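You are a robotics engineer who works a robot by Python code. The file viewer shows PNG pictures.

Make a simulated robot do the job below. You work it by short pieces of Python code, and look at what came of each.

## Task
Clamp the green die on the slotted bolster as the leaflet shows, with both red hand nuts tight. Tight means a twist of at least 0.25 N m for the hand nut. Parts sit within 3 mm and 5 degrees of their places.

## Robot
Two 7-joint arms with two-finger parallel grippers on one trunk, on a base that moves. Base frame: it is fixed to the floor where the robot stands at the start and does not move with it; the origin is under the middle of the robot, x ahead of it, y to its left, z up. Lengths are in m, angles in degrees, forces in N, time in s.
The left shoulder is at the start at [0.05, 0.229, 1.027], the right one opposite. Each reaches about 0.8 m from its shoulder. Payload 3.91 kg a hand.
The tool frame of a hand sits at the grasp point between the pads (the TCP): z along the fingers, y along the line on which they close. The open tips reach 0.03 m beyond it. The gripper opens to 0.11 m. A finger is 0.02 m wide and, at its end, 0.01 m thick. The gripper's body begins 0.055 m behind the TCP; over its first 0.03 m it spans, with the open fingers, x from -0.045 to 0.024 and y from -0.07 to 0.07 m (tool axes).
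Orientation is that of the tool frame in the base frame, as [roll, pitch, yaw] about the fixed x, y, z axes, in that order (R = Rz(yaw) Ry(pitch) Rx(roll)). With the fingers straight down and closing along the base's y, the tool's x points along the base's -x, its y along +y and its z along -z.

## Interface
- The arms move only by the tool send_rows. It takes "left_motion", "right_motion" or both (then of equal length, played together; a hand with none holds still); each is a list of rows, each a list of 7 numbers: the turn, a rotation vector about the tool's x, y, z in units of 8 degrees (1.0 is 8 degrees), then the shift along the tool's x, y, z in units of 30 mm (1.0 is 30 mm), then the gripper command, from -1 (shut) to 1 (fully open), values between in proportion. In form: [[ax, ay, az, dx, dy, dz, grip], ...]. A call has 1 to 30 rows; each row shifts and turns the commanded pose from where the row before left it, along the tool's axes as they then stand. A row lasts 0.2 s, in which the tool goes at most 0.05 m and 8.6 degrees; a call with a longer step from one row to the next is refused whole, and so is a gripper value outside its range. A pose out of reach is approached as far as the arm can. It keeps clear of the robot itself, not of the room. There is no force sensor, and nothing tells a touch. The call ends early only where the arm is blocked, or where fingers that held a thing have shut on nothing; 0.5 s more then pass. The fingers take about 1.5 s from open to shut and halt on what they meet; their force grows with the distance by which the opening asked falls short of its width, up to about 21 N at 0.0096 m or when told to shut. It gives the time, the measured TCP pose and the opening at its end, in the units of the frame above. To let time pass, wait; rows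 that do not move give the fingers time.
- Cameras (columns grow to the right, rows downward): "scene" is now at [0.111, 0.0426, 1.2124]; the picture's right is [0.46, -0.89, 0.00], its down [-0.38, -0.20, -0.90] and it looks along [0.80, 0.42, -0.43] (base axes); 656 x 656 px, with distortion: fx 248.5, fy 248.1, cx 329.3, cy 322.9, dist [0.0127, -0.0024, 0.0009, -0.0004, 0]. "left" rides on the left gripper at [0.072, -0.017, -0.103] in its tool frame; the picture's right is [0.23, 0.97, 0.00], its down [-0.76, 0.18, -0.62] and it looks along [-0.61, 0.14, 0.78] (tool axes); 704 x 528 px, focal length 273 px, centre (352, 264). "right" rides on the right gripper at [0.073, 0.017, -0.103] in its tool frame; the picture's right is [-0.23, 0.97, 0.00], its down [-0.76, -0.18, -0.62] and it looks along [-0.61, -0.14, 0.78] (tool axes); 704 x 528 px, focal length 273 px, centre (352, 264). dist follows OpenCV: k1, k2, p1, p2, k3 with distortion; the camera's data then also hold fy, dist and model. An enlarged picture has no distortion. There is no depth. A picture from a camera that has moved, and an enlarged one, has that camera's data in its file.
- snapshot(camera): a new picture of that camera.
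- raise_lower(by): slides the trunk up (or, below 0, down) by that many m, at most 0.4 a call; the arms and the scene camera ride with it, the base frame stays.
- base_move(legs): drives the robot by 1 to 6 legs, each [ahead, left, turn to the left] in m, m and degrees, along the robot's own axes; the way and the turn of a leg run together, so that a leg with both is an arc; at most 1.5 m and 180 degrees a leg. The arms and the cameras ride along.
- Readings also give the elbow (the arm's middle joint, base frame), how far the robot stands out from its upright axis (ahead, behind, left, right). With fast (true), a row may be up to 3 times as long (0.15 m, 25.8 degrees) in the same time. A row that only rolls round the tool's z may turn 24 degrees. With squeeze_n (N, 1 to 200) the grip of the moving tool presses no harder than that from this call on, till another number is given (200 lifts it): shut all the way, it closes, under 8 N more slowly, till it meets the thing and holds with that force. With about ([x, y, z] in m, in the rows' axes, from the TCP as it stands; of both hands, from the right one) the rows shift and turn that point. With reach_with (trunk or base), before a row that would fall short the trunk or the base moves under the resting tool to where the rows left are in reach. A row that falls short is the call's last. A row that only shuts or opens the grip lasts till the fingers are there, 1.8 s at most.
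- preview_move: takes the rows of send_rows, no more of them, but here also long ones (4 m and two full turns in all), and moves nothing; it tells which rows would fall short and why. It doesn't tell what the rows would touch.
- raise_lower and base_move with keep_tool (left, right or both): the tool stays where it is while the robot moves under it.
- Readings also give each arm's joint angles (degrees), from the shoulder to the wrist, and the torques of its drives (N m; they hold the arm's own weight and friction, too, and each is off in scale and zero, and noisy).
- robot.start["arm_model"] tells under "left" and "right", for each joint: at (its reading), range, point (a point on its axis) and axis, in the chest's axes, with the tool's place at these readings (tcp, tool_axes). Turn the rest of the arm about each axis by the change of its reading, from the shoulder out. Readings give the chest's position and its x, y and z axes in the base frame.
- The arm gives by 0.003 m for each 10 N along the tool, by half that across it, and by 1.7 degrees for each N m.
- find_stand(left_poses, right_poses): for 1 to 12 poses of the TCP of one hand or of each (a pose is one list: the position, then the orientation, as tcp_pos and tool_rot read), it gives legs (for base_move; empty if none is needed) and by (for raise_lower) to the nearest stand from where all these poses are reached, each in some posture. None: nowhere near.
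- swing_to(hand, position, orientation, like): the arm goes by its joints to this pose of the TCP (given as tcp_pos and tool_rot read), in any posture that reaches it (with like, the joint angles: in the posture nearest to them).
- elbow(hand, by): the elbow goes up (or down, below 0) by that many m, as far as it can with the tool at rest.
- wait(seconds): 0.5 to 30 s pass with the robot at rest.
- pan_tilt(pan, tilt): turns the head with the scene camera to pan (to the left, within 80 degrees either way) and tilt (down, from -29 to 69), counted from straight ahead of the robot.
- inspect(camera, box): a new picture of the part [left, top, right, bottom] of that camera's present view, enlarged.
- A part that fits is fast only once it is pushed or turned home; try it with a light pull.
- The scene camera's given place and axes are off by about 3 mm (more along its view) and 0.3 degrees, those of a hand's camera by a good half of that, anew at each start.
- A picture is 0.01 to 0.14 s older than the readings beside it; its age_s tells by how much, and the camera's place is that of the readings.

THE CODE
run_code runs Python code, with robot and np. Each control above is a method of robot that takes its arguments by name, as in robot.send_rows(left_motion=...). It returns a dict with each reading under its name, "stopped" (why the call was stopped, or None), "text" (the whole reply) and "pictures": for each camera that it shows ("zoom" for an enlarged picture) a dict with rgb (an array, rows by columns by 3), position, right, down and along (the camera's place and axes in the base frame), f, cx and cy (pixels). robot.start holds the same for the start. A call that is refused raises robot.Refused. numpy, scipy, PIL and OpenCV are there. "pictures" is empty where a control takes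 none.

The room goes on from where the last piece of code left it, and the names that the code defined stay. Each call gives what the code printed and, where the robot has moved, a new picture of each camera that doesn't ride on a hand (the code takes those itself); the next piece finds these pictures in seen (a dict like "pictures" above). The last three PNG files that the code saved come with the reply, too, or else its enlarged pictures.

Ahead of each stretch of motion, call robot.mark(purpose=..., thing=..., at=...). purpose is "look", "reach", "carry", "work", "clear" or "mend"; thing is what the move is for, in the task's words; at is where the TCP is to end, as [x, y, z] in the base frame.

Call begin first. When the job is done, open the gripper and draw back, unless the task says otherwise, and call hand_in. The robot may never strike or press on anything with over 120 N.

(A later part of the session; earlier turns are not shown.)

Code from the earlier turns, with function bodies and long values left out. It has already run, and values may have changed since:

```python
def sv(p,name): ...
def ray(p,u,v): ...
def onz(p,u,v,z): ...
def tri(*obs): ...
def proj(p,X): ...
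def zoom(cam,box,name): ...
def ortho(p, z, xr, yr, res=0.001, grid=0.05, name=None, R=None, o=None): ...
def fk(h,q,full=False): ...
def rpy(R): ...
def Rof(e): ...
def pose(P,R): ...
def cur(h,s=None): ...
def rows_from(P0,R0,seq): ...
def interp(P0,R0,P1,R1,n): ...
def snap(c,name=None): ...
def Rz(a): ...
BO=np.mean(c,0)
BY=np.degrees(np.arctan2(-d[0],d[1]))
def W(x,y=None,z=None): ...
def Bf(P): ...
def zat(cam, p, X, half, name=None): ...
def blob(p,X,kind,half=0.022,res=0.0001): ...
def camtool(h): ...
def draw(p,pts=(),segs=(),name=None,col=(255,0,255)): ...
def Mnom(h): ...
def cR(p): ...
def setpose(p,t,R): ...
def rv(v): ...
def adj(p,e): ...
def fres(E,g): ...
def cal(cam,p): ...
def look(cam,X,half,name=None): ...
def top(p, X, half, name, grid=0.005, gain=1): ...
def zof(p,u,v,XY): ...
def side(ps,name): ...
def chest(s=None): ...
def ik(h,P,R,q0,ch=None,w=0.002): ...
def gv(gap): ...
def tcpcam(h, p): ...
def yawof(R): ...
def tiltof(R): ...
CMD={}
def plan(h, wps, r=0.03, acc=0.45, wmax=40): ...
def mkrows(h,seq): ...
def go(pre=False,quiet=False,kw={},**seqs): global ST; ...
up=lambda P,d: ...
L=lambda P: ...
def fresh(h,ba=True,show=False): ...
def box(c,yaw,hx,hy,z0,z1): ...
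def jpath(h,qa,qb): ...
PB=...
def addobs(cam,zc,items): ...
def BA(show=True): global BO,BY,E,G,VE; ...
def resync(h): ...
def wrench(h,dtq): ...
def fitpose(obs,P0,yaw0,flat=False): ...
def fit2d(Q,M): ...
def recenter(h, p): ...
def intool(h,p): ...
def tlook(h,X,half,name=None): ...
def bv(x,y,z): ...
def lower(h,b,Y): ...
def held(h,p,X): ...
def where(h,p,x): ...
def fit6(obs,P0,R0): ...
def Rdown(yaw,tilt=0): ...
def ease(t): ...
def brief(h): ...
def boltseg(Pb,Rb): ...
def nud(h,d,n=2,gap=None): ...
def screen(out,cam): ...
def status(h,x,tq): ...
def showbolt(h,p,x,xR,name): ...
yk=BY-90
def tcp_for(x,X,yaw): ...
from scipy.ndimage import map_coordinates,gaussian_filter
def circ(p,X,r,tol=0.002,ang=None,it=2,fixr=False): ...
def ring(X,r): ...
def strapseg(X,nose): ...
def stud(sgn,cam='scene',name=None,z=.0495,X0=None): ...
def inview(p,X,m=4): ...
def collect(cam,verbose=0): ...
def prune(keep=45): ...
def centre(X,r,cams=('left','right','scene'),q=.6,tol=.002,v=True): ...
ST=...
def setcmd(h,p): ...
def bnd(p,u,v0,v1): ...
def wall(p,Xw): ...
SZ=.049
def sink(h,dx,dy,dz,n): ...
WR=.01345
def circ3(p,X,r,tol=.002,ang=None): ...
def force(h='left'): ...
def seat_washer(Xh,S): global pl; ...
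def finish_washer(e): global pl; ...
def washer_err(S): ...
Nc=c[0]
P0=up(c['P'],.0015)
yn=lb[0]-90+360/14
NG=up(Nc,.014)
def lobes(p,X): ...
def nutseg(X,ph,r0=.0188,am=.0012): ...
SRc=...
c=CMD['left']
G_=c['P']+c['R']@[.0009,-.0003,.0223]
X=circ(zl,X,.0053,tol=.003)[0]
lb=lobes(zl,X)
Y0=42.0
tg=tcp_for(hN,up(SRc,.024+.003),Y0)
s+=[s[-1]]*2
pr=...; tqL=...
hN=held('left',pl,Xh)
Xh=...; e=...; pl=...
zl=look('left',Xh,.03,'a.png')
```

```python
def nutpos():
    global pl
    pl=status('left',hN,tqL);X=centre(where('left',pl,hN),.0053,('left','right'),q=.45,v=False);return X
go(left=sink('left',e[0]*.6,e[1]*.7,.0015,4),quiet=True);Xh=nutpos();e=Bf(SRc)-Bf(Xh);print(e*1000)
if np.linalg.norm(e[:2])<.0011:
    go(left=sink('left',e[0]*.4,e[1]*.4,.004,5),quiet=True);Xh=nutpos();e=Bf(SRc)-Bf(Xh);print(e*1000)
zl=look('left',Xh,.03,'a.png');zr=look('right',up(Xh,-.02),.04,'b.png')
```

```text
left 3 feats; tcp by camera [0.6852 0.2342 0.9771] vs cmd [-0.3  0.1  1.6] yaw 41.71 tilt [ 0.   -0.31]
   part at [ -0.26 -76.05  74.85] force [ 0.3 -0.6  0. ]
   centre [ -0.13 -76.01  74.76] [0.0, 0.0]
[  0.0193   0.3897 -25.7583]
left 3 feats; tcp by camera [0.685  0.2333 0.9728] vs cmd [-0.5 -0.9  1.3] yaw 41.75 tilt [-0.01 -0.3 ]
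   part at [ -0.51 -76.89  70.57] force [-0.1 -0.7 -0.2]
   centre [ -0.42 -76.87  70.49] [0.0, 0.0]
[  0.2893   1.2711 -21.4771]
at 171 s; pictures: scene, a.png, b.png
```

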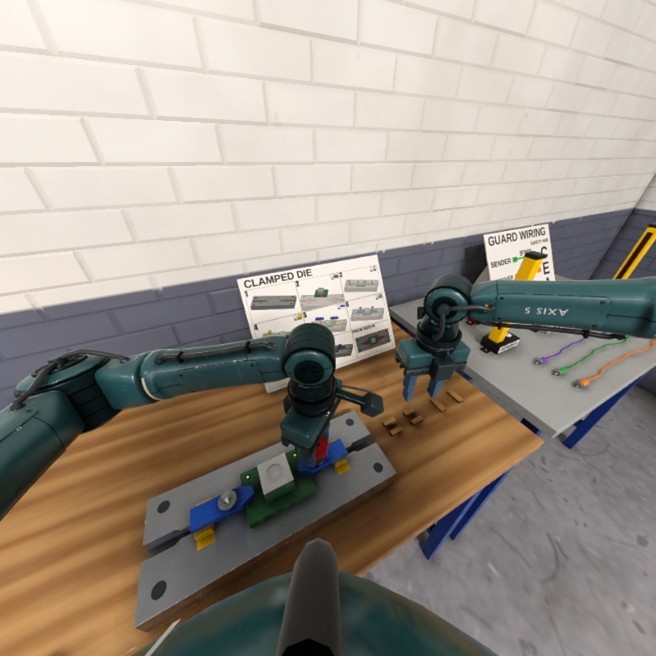

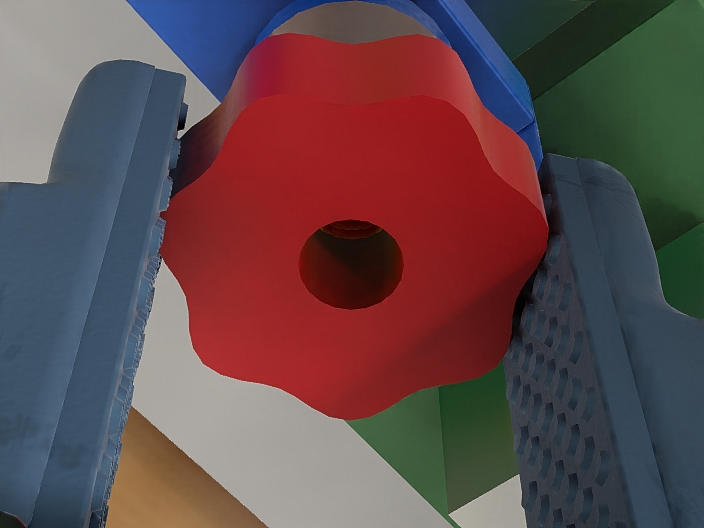

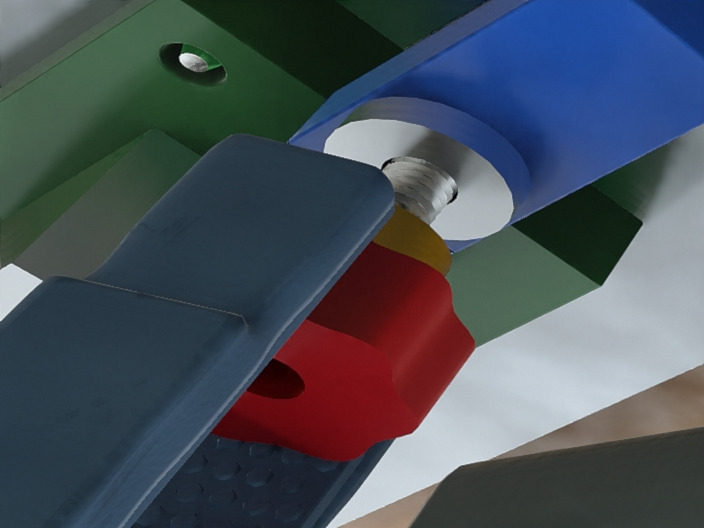

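```python
for i in range(4):
    go(left=sink('left',.0002 if i==0 else 0,.0006 if i==0 else 0,.003,2),quiet=True);Xh=nutpos()
    if force()[2]<-2.5: break
zl=look('left',Xh,.03,'a.png');zr=look('right',up(Xh,-.02),.04,'b.png');brief('left')
```

```text
left 3 feats; tcp by camera [0.6856 0.2347 0.9699] vs cmd [-0.1 -0.1  1.4] yaw 41.73 tilt [ 0.02 -0.31]
   part at [  0.16 -75.49  67.68] force [ 0.  -0.9 -1.2]
   centre [  0.3  -75.41  67.59] [0.0001, 0.0001]
left 3 feats; tcp by camera [0.6859 0.2344 0.966 ] vs cmd [ 0.3 -0.4  0.5] yaw 41.72 tilt [-0.05 -0.25]
   part at [  0.46 -75.8   63.84] force [ 0.7 -0.2  1.4]
   centre [  0.59 -75.71  63.65] [0.0, 0.0]
left 3 feats; tcp by camera [0.6857 0.2344 0.9659] vs cmd [ 0.1 -0.4  3.4] yaw 41.74 tilt [ 0.14 -0.29]
   part at [  0.29 -75.77  63.8 ] force [-0.2 -0.5 -7.2]
   centre [  0.49 -75.63  63.54] [0.0001, 0.0001]
left t 172.9 P [0.6863 0.2344 0.9661] err [ 0.7 -0.4  3.6] yaw 41.9 (cmd 42.0) tilt [-0.  -0.4] gap 0.0379 
   q [72.6, 20.1, -80.0, 111.9, 75.9, -99.2, 153.9] tq [9.37, -0.62, 3.64, 0.78, -0.03, 0.02, 0.15] elbow [0.783, 0.5186, 1.1105]
at 173 s; pictures: scene, a.png, b.png
```

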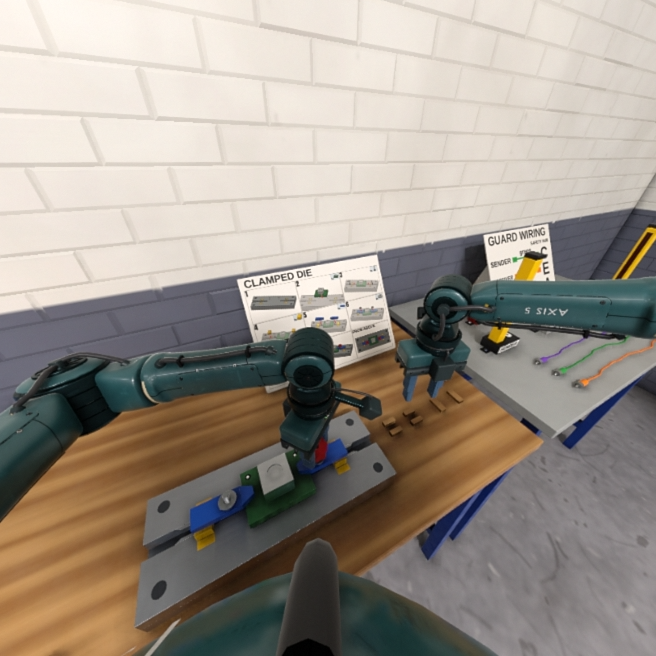

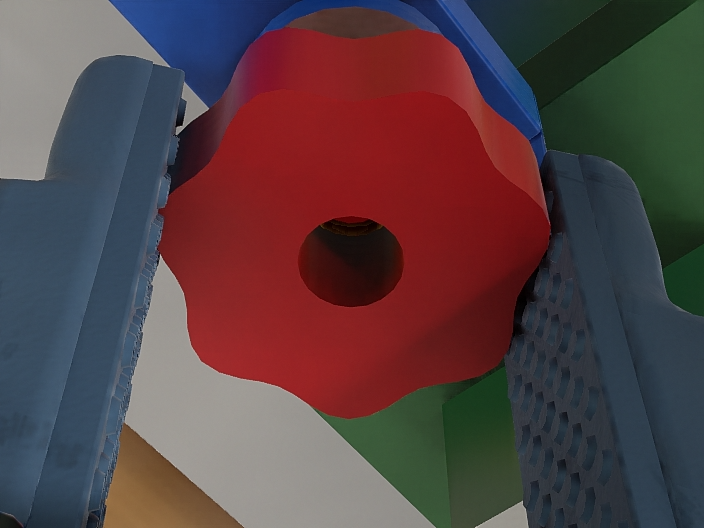

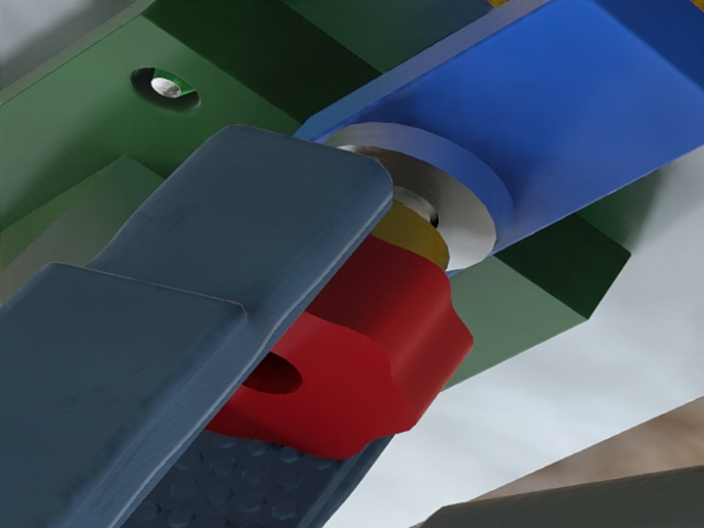

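```python
def prof(total,mx=23.5):
    a=abs(total)
    if a<=60: n=max(2,int(np.ceil(a/10)));w=np.sin(np.pi*(np.arange(n)+.5)/n)**.5
    else:
        n=int(np.ceil(a/mx-2.1));w=np.r_[.35,.7,np.ones(n),.7,.35]
    return w/w.sum()*total
def roll(h,angles,gap,about=None,pre=[],post=[],preview=False):
    # angles>0: clockwise seen from above; pre/post: lists of (tool shift, gap)
    global ST
    c=CMD[h];rows=[[0,0,0,*[float(x)/.03 for x in d],gv(g)] for d,g in pre]+[[0,0,float(a)/8,0,0,0,gv(gap)] for a in angles]+[[0,0,0,*[float(x)/.03 for x in d],gv(g)] for d,g in post]
    kw={h+'_motion':rows};ab=np.zeros(3)
    if about is not None: kw['about']=[float(x) for x in about];ab=np.array(about,float)
    if preview: return robot.preview_move(**kw)['text']
    ST=robot.send_rows(**kw);P,R=c['P'].copy(),c['R']
    for d,g in pre: P=P+R@d
    y=c['yaw']-sum(angles);R2_=Rdown(y);P=P+R@ab-R2_@ab
    for d,g in post: P=P+R2_@d
    CMD[h]=dict(P=P,R=R2_,yaw=y,gap=post[-1][1] if post else gap)
    if ST['stopped']: print('STOPPED',ST['text'])
    return not ST['stopped']
ab=[.0014,0,0]
t=roll('left',prof(310,20),0,ab,preview=True);print(t)
robot.mark(purpose='work',thing='red hand nut',at=L(up(CMD['left']['P'],-.005)))
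if 'every row' in t:
    roll('left',prof(310,20),0,ab);brief('left');Xh=nutpos()
    zl=look('left',Xh,.03);lb=lobes(zl,Xh);print(lb,(lb[0]-yawof(tcpcam('left',pl)[1]))%(360/7),(29+34.67)%(360/7));draw(zl,segs=nutseg(Xh,*lb),name='a.png');zr=look('right',up(Xh,-.02),.05,'b.png')
```

```text
every row is in reach
left t 176.9 P [0.6838 0.2339 0.9651] err [-0.8 -1.4  2.6] yaw 92.0 (cmd 92.0) tilt [0.3 0. ] gap 0.0379 
   q [85.3, 20.4, -93.8, 111.8, 83.7, -86.7, -153.3] tq [11.44, -0.06, 5.42, 0.43, 0.04, 0.18, 0.06] elbow [0.7889, 0.5151, 1.1722]
left 1 feats; tcp by camera [0.684  0.2341 0.9642] vs cmd [-0.6 -1.2  1.7] yaw 92.11 tilt [0.23 0.01]
   part at [ -0.25 -76.56  62.02] force [-0.2 -1.  -1.9]
   centre [ -0.04 -76.99  62.69] [0.0001, 0.0001]
(1.5, 0.018550000000000007) 12.244129154540758 12.241428571428571
at 177 s; pictures: scene, a.png, b.png
```

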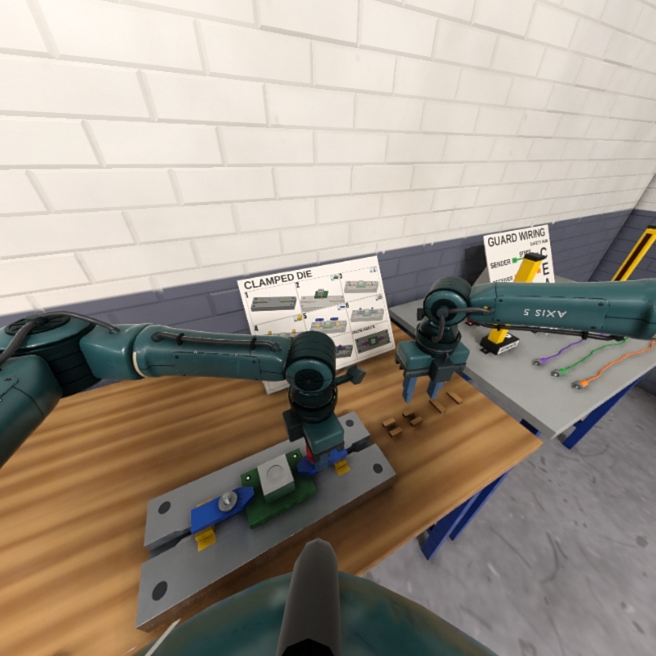

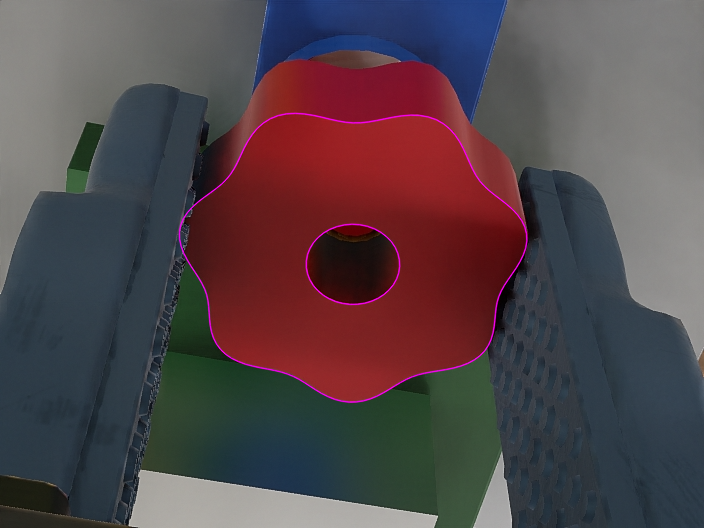

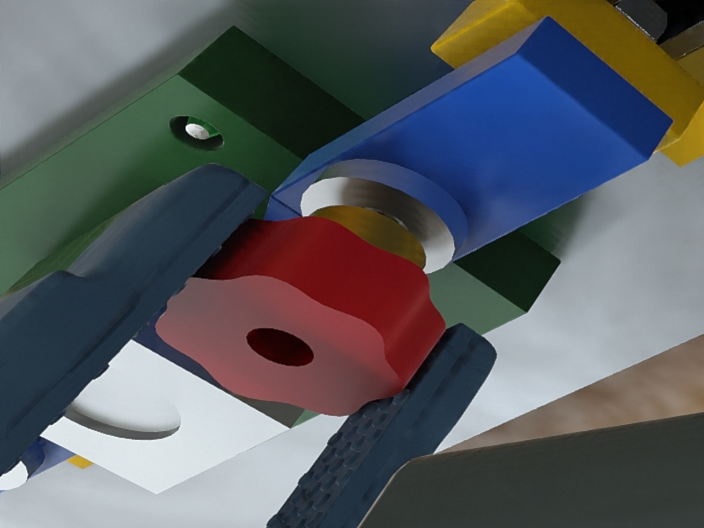

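```python
SA=360*6/7
def rewind(h,ctr,ang=SA,dz=0):
    c=CMD[h];d=np.array(ctr)-c['P'];d[2]=dz
    return roll(h,prof(-ang),.052,pre=[(np.zeros(3),.052)]+([(c['R'].T@d,.052)] if np.linalg.norm(d)>1e-5 else []))
def nutmeas(X0,cams=('left','right')):
    global pl,pr
    pl=fresh('left');zl=look('left',X0,.03);X=circ(zl,X0,.0053,tol=.0025)[0]
    X2=centre(X,.0053,cams,q=.4,v=False,tol=.003);X=X2 if X2 is not None else X
    lb=lobes(zl,X);draw(zl,segs=nutseg(X,*lb),name='a.png');rel=(lb[0]-yawof(tcpcam('left',pl)[1]))%(360/7)
    print('   in tool',(held('left',pl,X)*1000).round(2),'lobes',lb,'rel %.1f'%rel,'tq7',ST['left_joint torques'][6],'gap',ST['left_finger_gap'],'q7',ST['left_joint angles'][6]);return X,rel
CT=W(.0003,-.0753,0)
rewind('left',CT);brief('left');Xh,rel=nutmeas(Xh);fresh('scene');zs=look('scene',W(0,-.085,.03),.07,'b.png');zr=look('right',up(Xh,-.02),.05,'c.png')
```

```text
left t 181.1 P [0.6845 0.2337 0.9632] err [-0.  -0.1  0.7] yaw 41.0 (cmd 40.6) tilt [ 0.  -0.4] gap 0.0519 
   q [72.9, 20.0, -80.9, 111.8, 76.0, -98.5, 153.3] tq [11.77, -0.61, 6.1, 0.76, -0.05, -0.08, 0.1] elbow [0.7808, 0.5134, 1.1112]
left 3 feats; tcp by camera [0.685  0.2337 0.963 ] vs cmd [ 0.5 -0.1  0.5] yaw 40.76 tilt [-0.05 -0.22]
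   centre [ -0.03 -76.35  62.4 ] [0.0, 0.0]
   in tool [ 1.14 -0.21 10.61] lobes (1.5, 0.01865000000000001) rel 12.2 tq7 0.1 gap 0.0519 q7 153.3
at 181 s; pictures: scene, a.png, b.png, c.png
```

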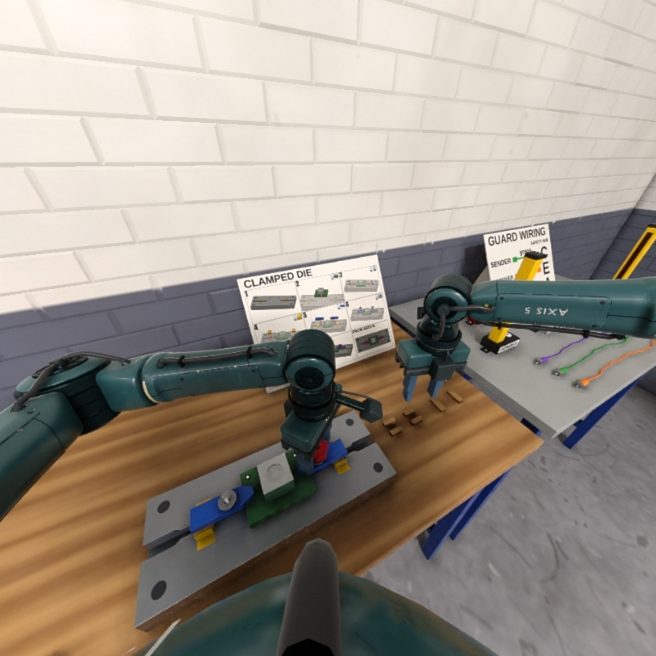

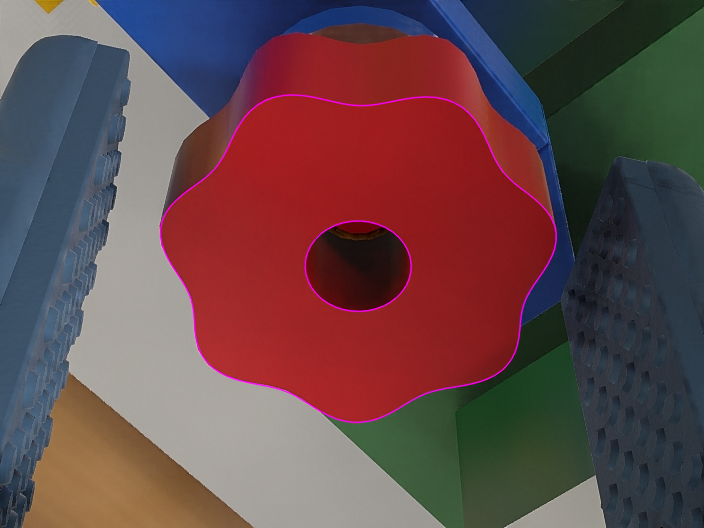

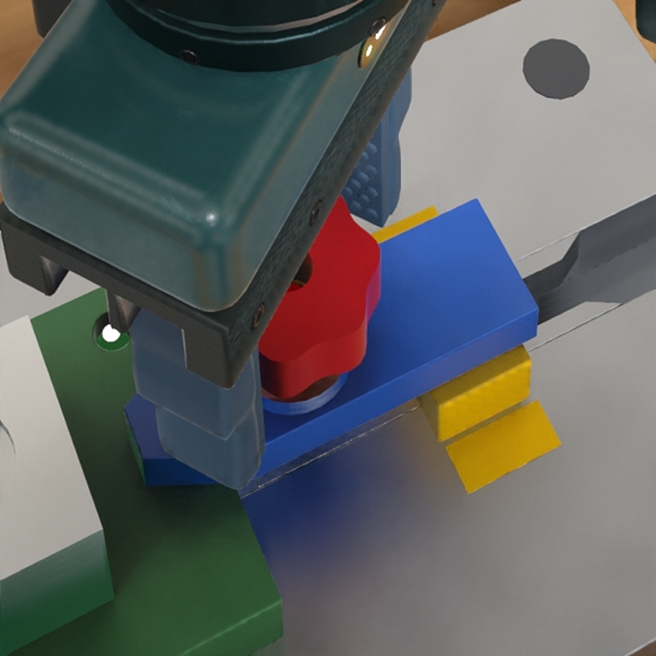

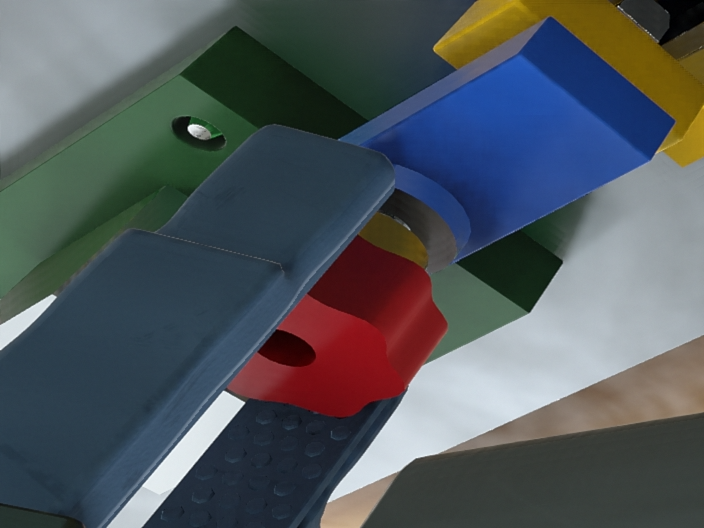

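```python
def screw(h,angles,gap,shift=np.zeros(3),npre=1,hold=0):
    c=CMD[h];cum=np.cumsum(angles)
    seq=[(c['P'],c['yaw'],gap)]*npre+[(c['P']+np.array(shift)*a/cum[-1],c['yaw']-a,gap) for a in cum];seq+=[seq[-1]]*hold
    return go(quiet=True,**{h:seq})
SHIFT_OK=[True]
def stroke(h,ang,mx=23.5,npre=2,hold=0):
    dz=ang/360*.0015
    if SHIFT_OK[0]:
        try: return screw(h,prof(ang,mx),0,[0,0,-dz],npre,hold)
        except robot.Refused as ex: print(ex);SHIFT_OK[0]=False
    return roll(h,prof(ang,mx),0,pre=[(np.zeros(3),0)]*(npre-1)+[(np.array([0,0,dz]),0)]*(npre>0),post=[(np.zeros(3),0)]*hold)
CT=W(.0001,-.0755,0)
for i in range(4):
    if not stroke('left',SA): break
    print('end of stroke: tq7',ST['left_joint torques'][6],'yaw err %.1f'%((yawof(cur('left')[1])-CMD['left']['yaw']+180)%360-180),'F',force().round(1),'q7',ST['left_joint angles'][6])
    if abs(ST['left_joint torques'][6]-.08)>.12: break
    if not rewind('left',CT): break
    z0=Xh[2];Xh,rel=nutmeas(up(Xh,-.0013))
    if abs(z0-Xh[2]-.0013)>.0006 or abs(rel-12.2)>5: break
fresh('scene');zs=look('scene',W(0,-.085,.03),.07,'b.png');zr=look('right',up(Xh,-.02),.05,'c.png');brief('left')
```

```text
end of stroke: tq7 0.15 yaw err 0.0 F [-0.3 -2.   0.8] q7 -153.4
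left 3 feats; tcp by camera [0.6845 0.234  0.9623] vs cmd [0.2 0.4 1. ] yaw 40.56 tilt [-0.06  0.08]
   centre [ -0.05 -76.37  61.04] [0.0001, 0.0001]
   in tool [ 1.07 -0.85 11.23] lobes (1.5, 0.01865000000000001) rel 12.4 tq7 0.07 gap 0.0524 q7 152.9
end of stroke: tq7 0.03 yaw err -0.1 F [ 0.2 -0.6 -2.3] q7 -153.5
left 3 feats; tcp by camera [0.6838 0.2338 0.9611] vs cmd [-0.5  0.2  1.2] yaw 40.77 tilt [ 0.09 -0.09]
   centre [ -0.05 -75.91  59.66] [0.0, 0.0]
   in tool [ 0.12 -0.7  11.43] lobes (1.5, 0.018700000000000012) rel 12.2 tq7 0.01 gap 0.0527 q7 153.1
end of stroke: tq7 0.0 yaw err 0.1 F [0.5 0.  0.5] q7 -153.3
left 2 feats; tcp by camera [0.6832 0.233  0.9602] vs cmd [-1.2 -0.6  1.5] yaw 40.83 tilt [-0.08  0.28]
   centre [ -0.09 -76.02  58.41] [0.0, 0.0]
   in tool [-0.8  -0.66 11.79] lobes (2.0, 0.018800000000000015) rel 12.6 tq7 0.06 gap 0.0521 q7 153.4
end of stroke: tq7 -0.51 yaw err 0.8 F [ 0.5 -0.1  0.6] q7 -152.7
left t 211.6 P [0.6851 0.233  0.9588] err [ 0.8 -0.6  1.4] yaw 92.8 (cmd 92.0) tilt [ 0.1 -0.1] gap 0.0372 
   q [85.7, 20.1, -95.5, 111.2, 83.7, -84.9, -152.7] tq [11.73, -0.03, 6.2, 0.92, -0.11, -0.07, -0.51] elbow [0.7911, 0.5124, 1.176]
at 212 s; pictures: scene, a.png, b.png, c.png
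```

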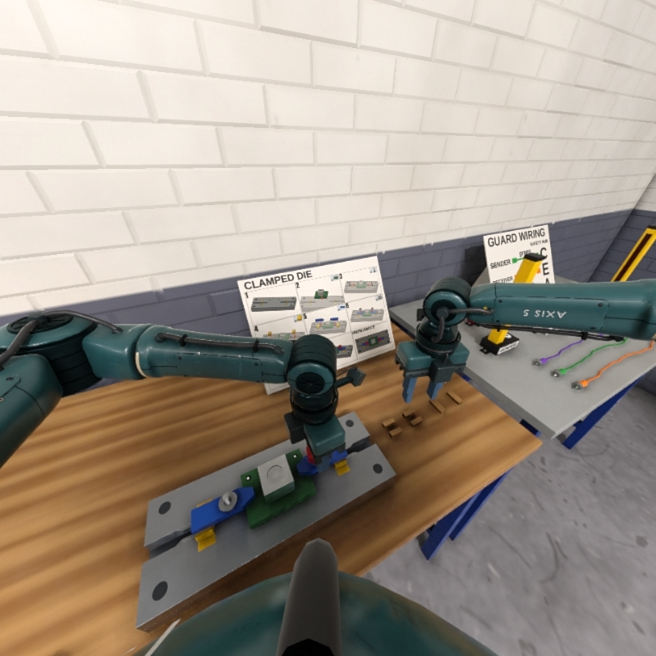

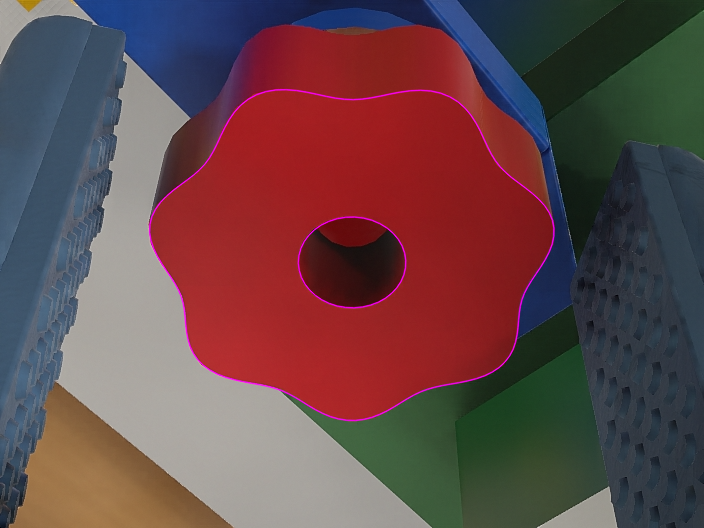

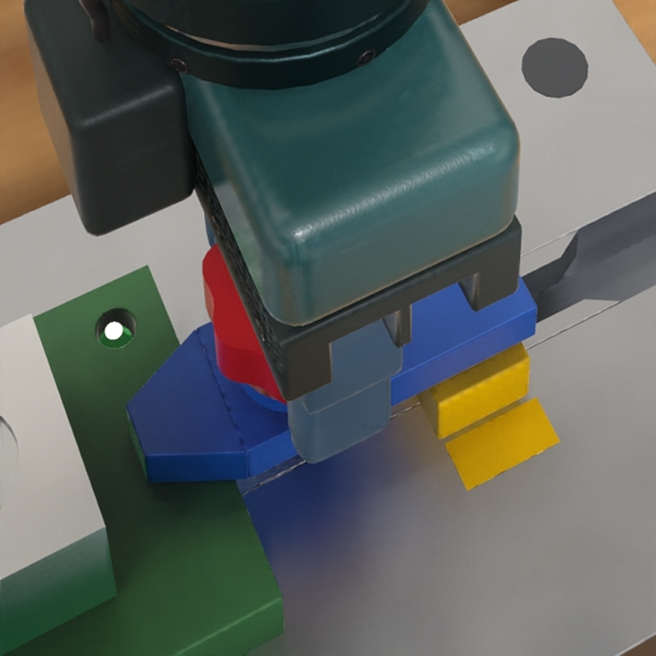

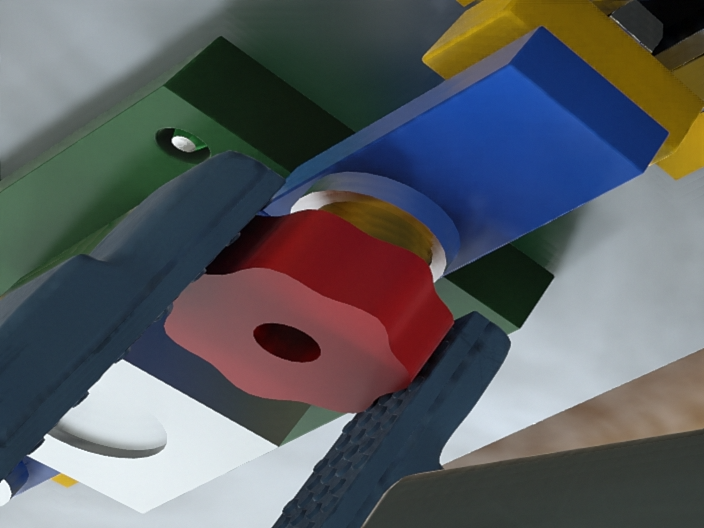

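```python
pr=fresh('right');Xh,rel=nutmeas(up(Xh,-.001))
print('left washer top');WL=centre(W(0,.0757,.031),WR,('scene','right'),q=.3)
print('right washer top');WRt=centre(W(0,-.076,.031),WR,('right',),q=.15)
zr=look('right',up(Xh,-.02),.025)
draw(zr,segs=[ring([Xh[0],Xh[1],BO[2]+.031],.0102)],name='b.png')
N1=W(PB['n1']);zn=look('right',up(N1,-.012),.03,'c.png')
```

```text
right 5 feats; tcp by camera [0.6937 0.0106 1.0003] vs cmd [-0.4 -0.1 -0.1] yaw 167.20 tilt [0.16 0.13]
left 1 feats; tcp by camera [0.6847 0.2321 0.959 ] vs cmd [ 0.4 -1.5  1.6] yaw 92.76 tilt [-0.11 -0.12]
   centre [  0.17 -77.42  58.23] [0.0002, 0.0002]
   in tool [ 0.37  0.18 10.75] lobes (5.5, 0.01865000000000001) rel 15.6 tq7 -0.51 gap 0.0372 q7 -152.7
left washer top
     scene [ 0.67 76.5  31.  ] 13.53 1.0
     right [-0.77 80.52 31.  ] 13.77 0.5
   centre [-0.17 76.25 32.82] [0.0001, 0.0001]
right washer top
     right [ -0.53 -73.47  31.  ] 13.58 0.72
at 212 s; pictures: a.png, b.png, c.png
```

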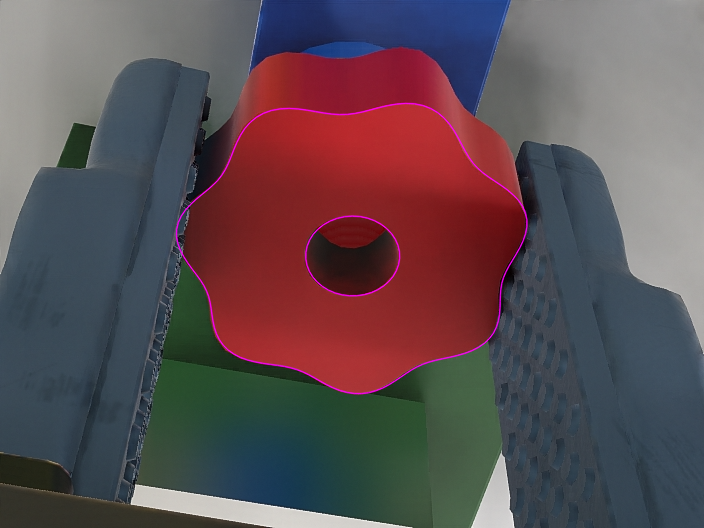

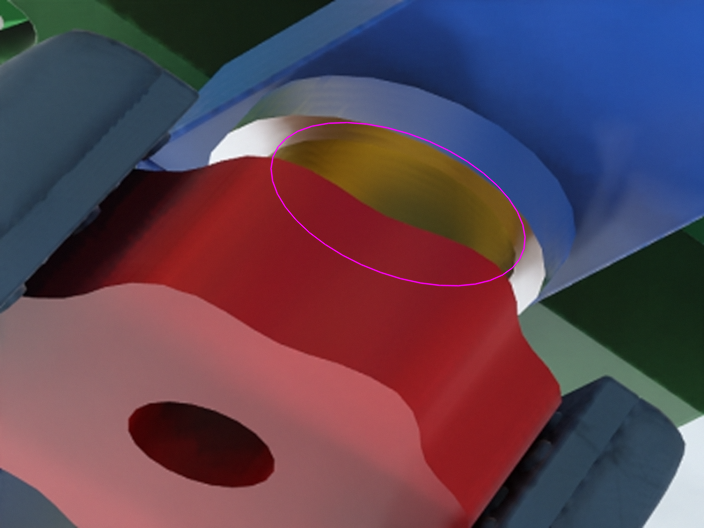

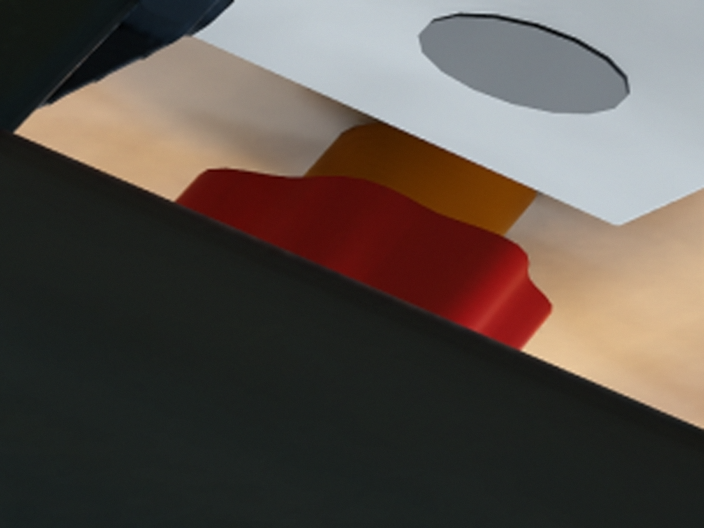

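```python
c=CMD['left'];P0=c['P'].copy();y0=c['yaw']
robot.mark(purpose='clear',thing='red hand nut',at=L(up(P0,.048)))
go(left=[(P0,y0,.054)]+[(a,b,.054) for a,b,_ in plan('left',[(up(P0,.048),y0,.054,.12)])])
fresh('scene');XR=centre(W(0,-.0762,.0578),.0053,('scene','right'),q=.4)
zr=look('right',XR,.03);lbR=lobes(zr,XR);print(lbR);draw(zr,segs=nutseg(XR,*lbR),name='a.png')
o,C=chest();hd=np.degrees(np.arctan2(C[1,0],C[0,0]));turn=BY-hd
d=C.T@(W(-.39,.045,0)-o);d=Rz(-turn/2)@d/np.sinc(turn/360);print(d,turn)
N1=W(PB['n1']);N1[2]=BO[2]-.015
robot.mark(purpose='reach',thing='second red hand nut',at=L(up(N1,.012)))
if Bf(cur('left')[0])[2]>.105:
    ST=robot.base_move(legs=[[float(d[0]),float(d[1]),float(turn)]],keep_tool='right');print(ST['stopped'],ST['robot x, y, heading'])
    o,C=chest();sh=o+C@[.05,.229,0];print(Bf(sh),np.linalg.norm((N1-sh)[:2]));brief('left');brief('right')
    pl=fresh('left');pr=fresh('right');fresh('scene');setcmd('left',pl);setcmd('right',pr)
    zs=look('scene',N1,.028);c=circ(zs,N1,.0053,tol=.003);N1=c[0];lb=lobes(zs,N1);print(c,lb,CMD['left']['yaw']);draw(zs,segs=nutseg(N1,*lb),name='c.png')
```

```text
left t 213.2 P [0.6843 0.2322 1.0045] err [-0.  -1.4 -0.9] yaw 92.1 (cmd 92.0) tilt [-0.2 -0.2] gap 0.0541 
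   q [89.7, 20.6, -91.0, 112.3, 89.3, -88.9, -153.1] tq [12.79, 0.71, 6.14, -0.49, 0.03, -0.15, 0.05] elbow [0.7913, 0.5139, 1.2001]
     scene [ -0.08 -76.86  57.8 ] 5.29 0.64
     right [ -0.22 -76.7   57.8 ] 5.31 1.0
   centre [ -0.16 -76.85  57.9 ] [0.0, 0.0]
(5.5, 0.018750000000000013)
[-0.0555 -0.0338 -0.3155] 26.098590564612458
None [0.2866, 0.3334, 4.1]
[-0.3439  0.2747  0.3129] 0.26414678842848066
left t 217.7 P [0.6432 0.3746 1.0038] err [-41.1 141.   -1.6] yaw 119.0 (cmd 92.0) tilt [ 0.1 -0.2] gap 0.0541 
   q [89.6, 20.6, -91.1, 112.2, 89.1, -88.9, -153.2] tq [12.3, -0.37, 6.03, -0.42, 0.07, -0.06, 0.06] elbow [0.6117, 0.6759, 1.2013]
right t 217.7 P [0.6964 0.0154 0.9991] err [ 2.3  4.7 -1.3] yaw 168.1 (cmd 167.2) tilt [0.1 0.2] gap 0.0425 
   q [109.3, 74.3, -114.5, 116.0, -87.8, 82.2, 56.3] tq [9.01, -2.6, 4.56, -0.09, 0.06, -0.02, -0.04] elbow [0.4702, -0.1763, 1.2281]
left 5 feats; tcp by camera [0.6435 0.3754 1.0042] vs cmd [-40.9 141.8  -1.2] yaw 119.03 tilt [ 0.04 -0.11]
right 4 feats; tcp by camera [0.6972 0.0153 1.001 ] vs cmd [3.1 4.6 0.7] yaw 168.01 tilt [0.08 0.23]
(array([0.5811, 0.6101, 0.875 ]), np.float64(0.005299383334402235), np.float64(1.0)) (43.5, 0.018700000000000012) -240.97150166555974
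at 218 s; pictures: scene, a.png, c.png
```

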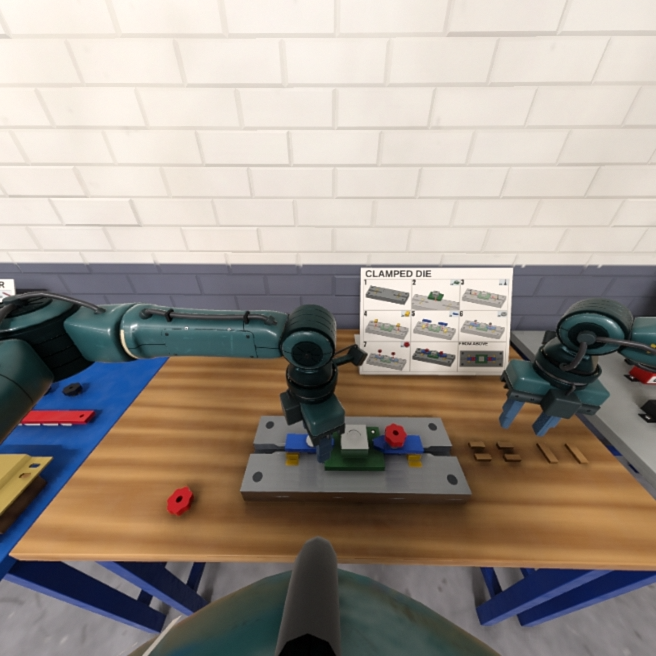

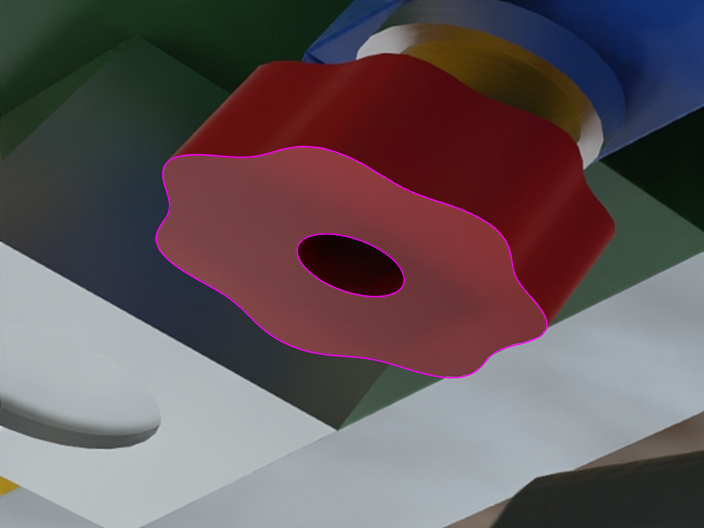

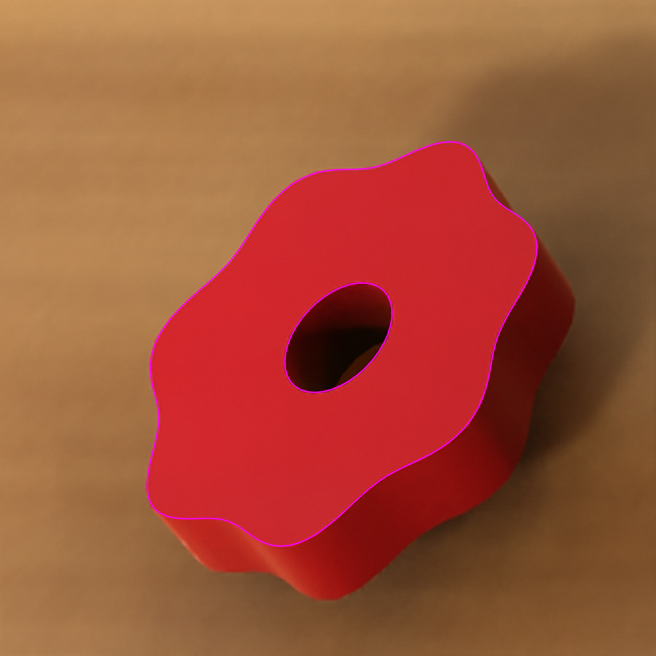

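```python
yn=lb[0]-90-360/14;NG=up(N1,.012)
s=plan('left',[(up(NG,.10),yn-22,.056,.22),(up(NG,.022),yn,.056,.12)],r=.03,wmax=42);s+=[s[-1]];print(len(s),[round(Bf(x[0])[2],3) for x in s if Bf(x[0])[1]<.24][-1])
if go(pre=True,left=s):
    go(left=s);pl=fresh('left');pr=fresh('right');fresh('scene');prune()
    zl=look('left',N1,.03);X=circ(zl,N1,.0053,tol=.003)[0];lb=lobes(zl,X);hN=held('left',pl,X);print(hN,lb);draw(zl,segs=nutseg(X,*lb),name='a.png')
    SLc=centre(W(0,.0755,SZ),.00398,('scene','right'),tol=.0012)
    zs=look('scene',W(0,0,.02),.15,'b.png')
```

```text
28 0.102
28 rows: every row is in reach
left t 223.5 P [0.5804 0.6103 0.9086] err [-0.7  0.2 -0.4] yaw -72.4 (cmd -72.2) tilt [-0.2 -0.1] gap 0.0541 
   q [75.9, 69.8, -98.3, 132.2, 71.8, -77.6, -11.5] tq [6.84, 1.6, 5.02, 1.0, -0.07, 0.04, 0.02] elbow [0.4218, 0.8562, 1.168]
left 0 feats; tcp by camera [0.5805 0.61   0.9073] vs cmd [-0.7 -0.  -1.7] yaw -72.42 tilt [-0.18 -0.1 ]
right 5 feats; tcp by camera [0.6971 0.0155 1.001 ] vs cmd [-0.1  0.2 -0. ] yaw 168.01 tilt [0.07 0.22]
[0.0004 0.0003 0.0323] (43.5, 0.018550000000000007)
     scene [ 0.14 75.59 49.  ] 3.98 0.96
     right [ 0.13 75.73 49.  ] 3.99 1.0
   centre [ 0.14 75.59 49.04] [0.0, 0.0]
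at 224 s; pictures: scene, a.png, b.png
```

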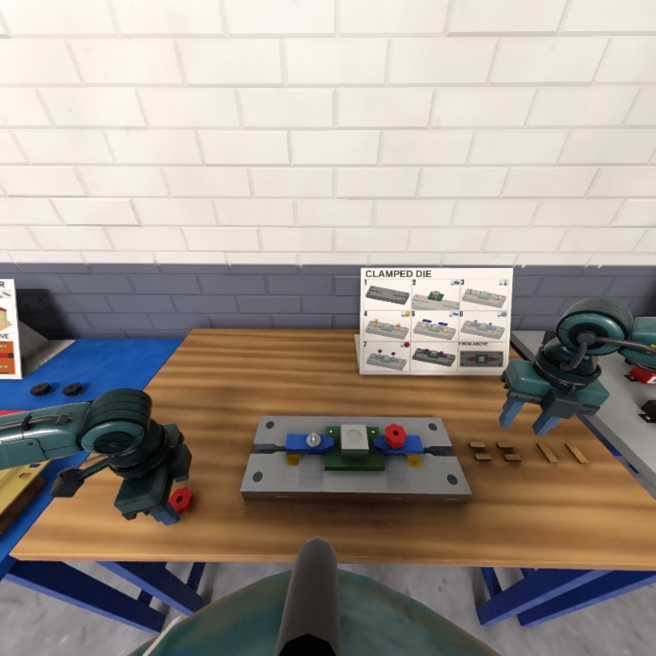

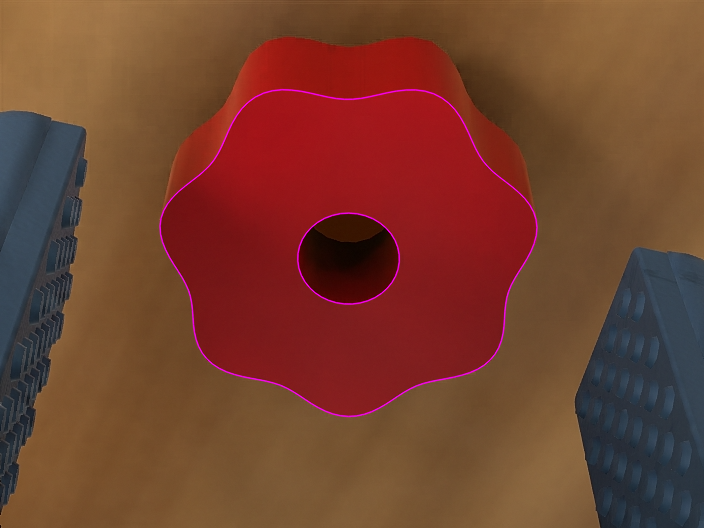

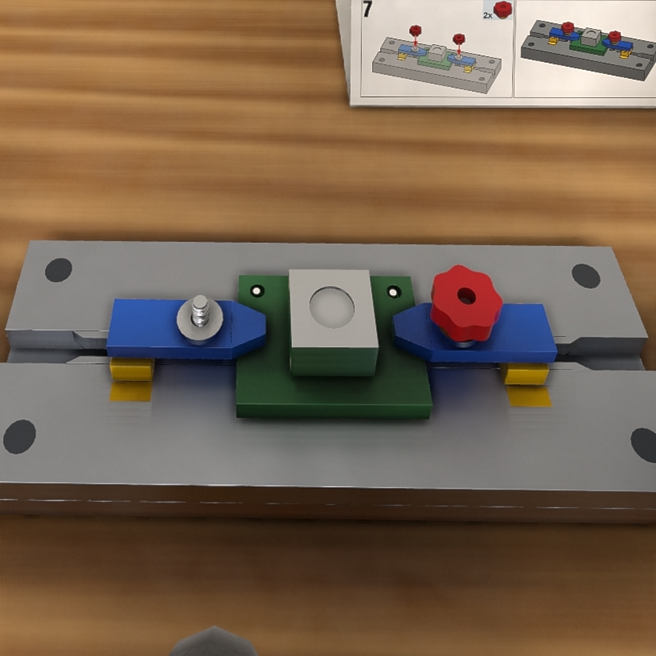

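```python
c=CMD['left'];G_=c['P']+c['R']@[0,0,.0212]
s=plan('left',[(G_,yn,.05,.04)],acc=.2);go(left=s+[(G_,yn,0)]*2);pl=fresh('left')
zl=look('left',X,.03);X=circ(zl,X,.0053,tol=.003)[0];lb=lobes(zl,X);hN=held('left',pl,X);print(hN,lb)
o_=np.array(zl['position']);X=o_+(X-o_)*(1+.5*(.01868/lb[1]-1));hN=held('left',pl,X);print(hN)
Y0=72.0
tg=tcp_for(hN,up(SLc,.025+.002),Y0)
robot.mark(purpose='carry',thing='second red hand nut',at=L(up(tg,-.012)))
s=plan('left',[(up(G_,.095),yn+22,0,.13),(up(tg,.022),Y0,0,.2),(up(tg,.007),Y0,0,.04),(tg,Y0,0,.007)],r=[.03,.012,.002],acc=.35,wmax=42.5);s+=[s[-1]]*2;print(len(s))
if len(s)>30:
    s=s[:30] if np.linalg.norm(s[29][0]-tg)<.0005 else s
print(len(s))
if abs(ST['left_finger_gap']-.038)<.003 and go(pre=True,left=s):
    go(left=s);tqL=np.array(ST['left_joint torques'])
    pl=status('left',hN,tqL);pr=fresh('right');fresh('scene');Xh=centre(where('left',pl,hN),.0053,q=.45,tol=.003)
    zl=look('left',Xh,.03,'a.png');zr=look('right',up(Xh,-.02),.04,'b.png')
```

```text
left t 225.5 P [0.5818 0.6098 0.8864] err [ 0.7 -0.3 -1.4] yaw -72.4 (cmd -72.2) tilt [-0.2 -0.1] gap 0.0364 
   q [73.2, 68.7, -99.6, 130.4, 68.6, -75.2, -11.3] tq [7.49, 2.27, 5.11, 1.65, 0.07, -0.11, 0.09] elbow [0.426, 0.8539, 1.161]
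left 0 feats; tcp by camera [0.5801 0.6093 0.8873] vs cmd [-1.1 -0.7 -0.5] yaw -72.56 tilt [-0.16 -0.16]
[ 0.     -0.      0.0123] (43.0, 0.01865000000000001)
[-0.      0.      0.0124]
33
33
33 rows: every row is in reach
left t 232.5 P [0.677  0.3833 0.9774] err [ 0.9 -1.1 -0.9] yaw 72.0 (cmd 72.0) tilt [-0.  -0.1] gap 0.0364 
   q [82.3, 21.0, -88.0, 105.7, 82.9, -91.0, 152.6] tq [12.89, 0.26, 6.64, 0.18, 0.04, -0.05, 0.07] elbow [0.6085, 0.6767, 1.1616]
left 1 feats; tcp by camera [0.6769 0.3839 0.9772] vs cmd [ 0.8 -0.6 -1.1] yaw 72.00 tilt [-0.05 -0.11]
   part at [ 0.92 74.98 74.91] force [0. 0. 0.]
right 5 feats; tcp by camera [0.6971 0.0154 1.0011] vs cmd [-0.1  0.1  0. ] yaw 168.01 tilt [0.07 0.22]
     left [ 0.92 75.02 74.93] 5.3 1.0
     right [ 0.58 75.97 74.93] 5.31 1.0
     scene [ 0.89 75.15 74.93] 5.34 0.64
   centre [ 0.8  75.04 75.16] [0.0002, 0.0001, 0.0001]
at 233 s; pictures: scene, a.png, b.png
```

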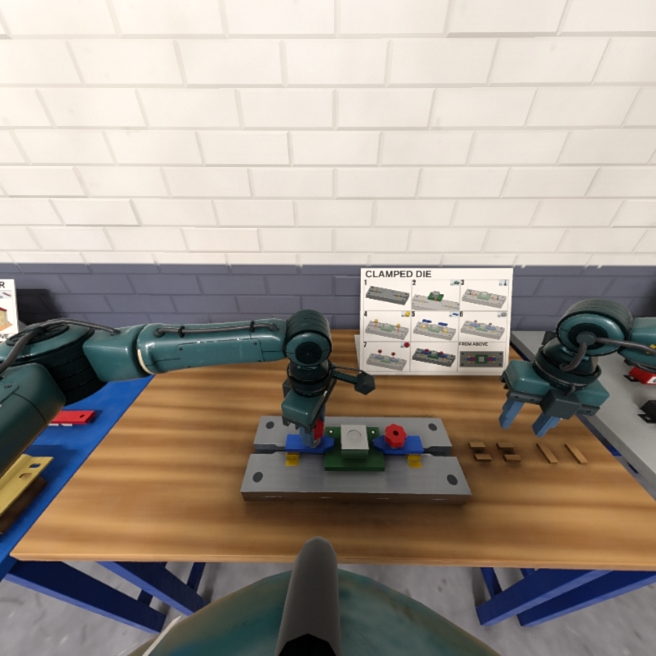

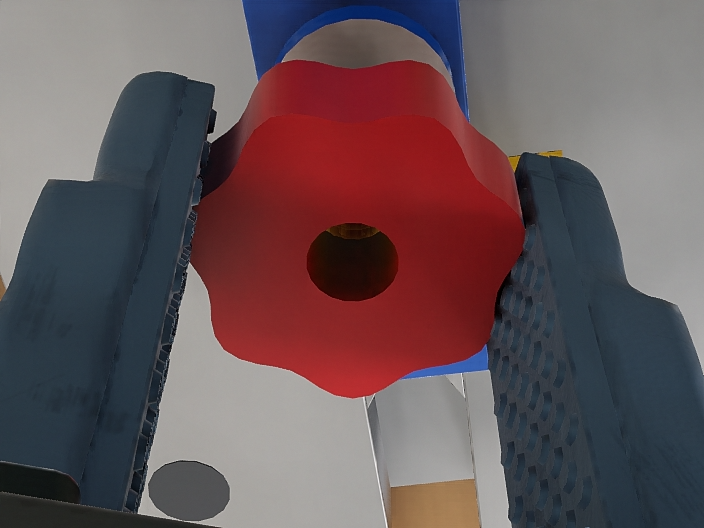

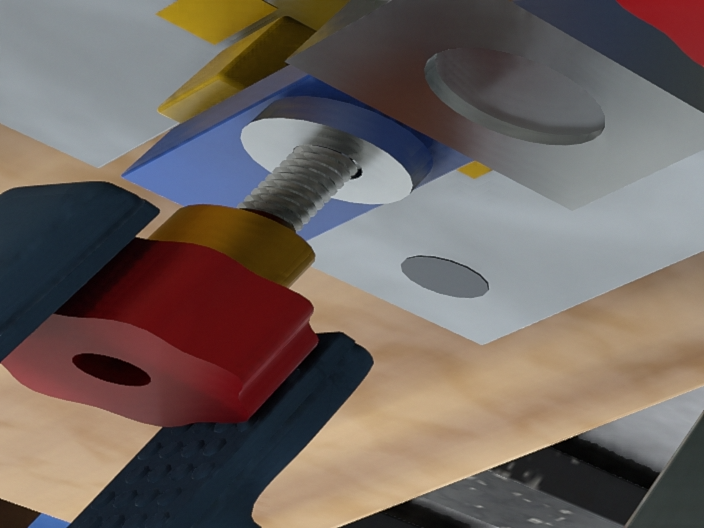

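```python
hN=held('left',pl,Xh);e=Bf(SLc)-Bf(Xh)
go(left=sink('left',e[0]*.5,e[1]*.6,.005,6),quiet=True);Xh=nutpos()
if force()[2]>-3 and Bf(Xh)[2]<.0725:
    zc=Bf(CMD['left']['P'])[2]-hN[2]
    go(left=sink('left',0,0,zc-.0612,5),quiet=True);Xh=nutpos()
zl=look('left',Xh,.03,'a.png');zr=look('right',up(Xh,-.02),.04,'b.png');brief('left')
```

```text
left 1 feats; tcp by camera [0.676  0.3851 0.9719] vs cmd [ 0.3  0.3 -1.5] yaw 71.94 tilt [ 0.05 -0.1 ]
   part at [ 0.06 76.32 69.82] force [ 0.6 -0.3 -0.9]
   centre [ 0.   75.2  71.38] [0.0, 0.0]
left 1 feats; tcp by camera [0.6755 0.3852 0.9643] vs cmd [-0.2  0.4  1. ] yaw 72.01 tilt [ 0.15 -0.07]
   part at [-0.44 76.44 62.22] force [ 0.5 -1.  -8.7]
   centre [-0.54 75.16 64.  ] [0.0, 0.0]
left t 235.0 P [0.6747 0.3855 0.966 ] err [-1.   0.7  2.7] yaw 72.0 (cmd 72.0) tilt [ 0.  -0.2] gap 0.0366 
   q [81.0, 21.3, -88.8, 105.9, 81.3, -90.0, 152.6] tq [10.27, -0.41, 3.97, -0.09, -0.06, 0.11, 0.15] elbow [0.6072, 0.6777, 1.1565]
at 235 s; pictures: scene, a.png, b.png
```

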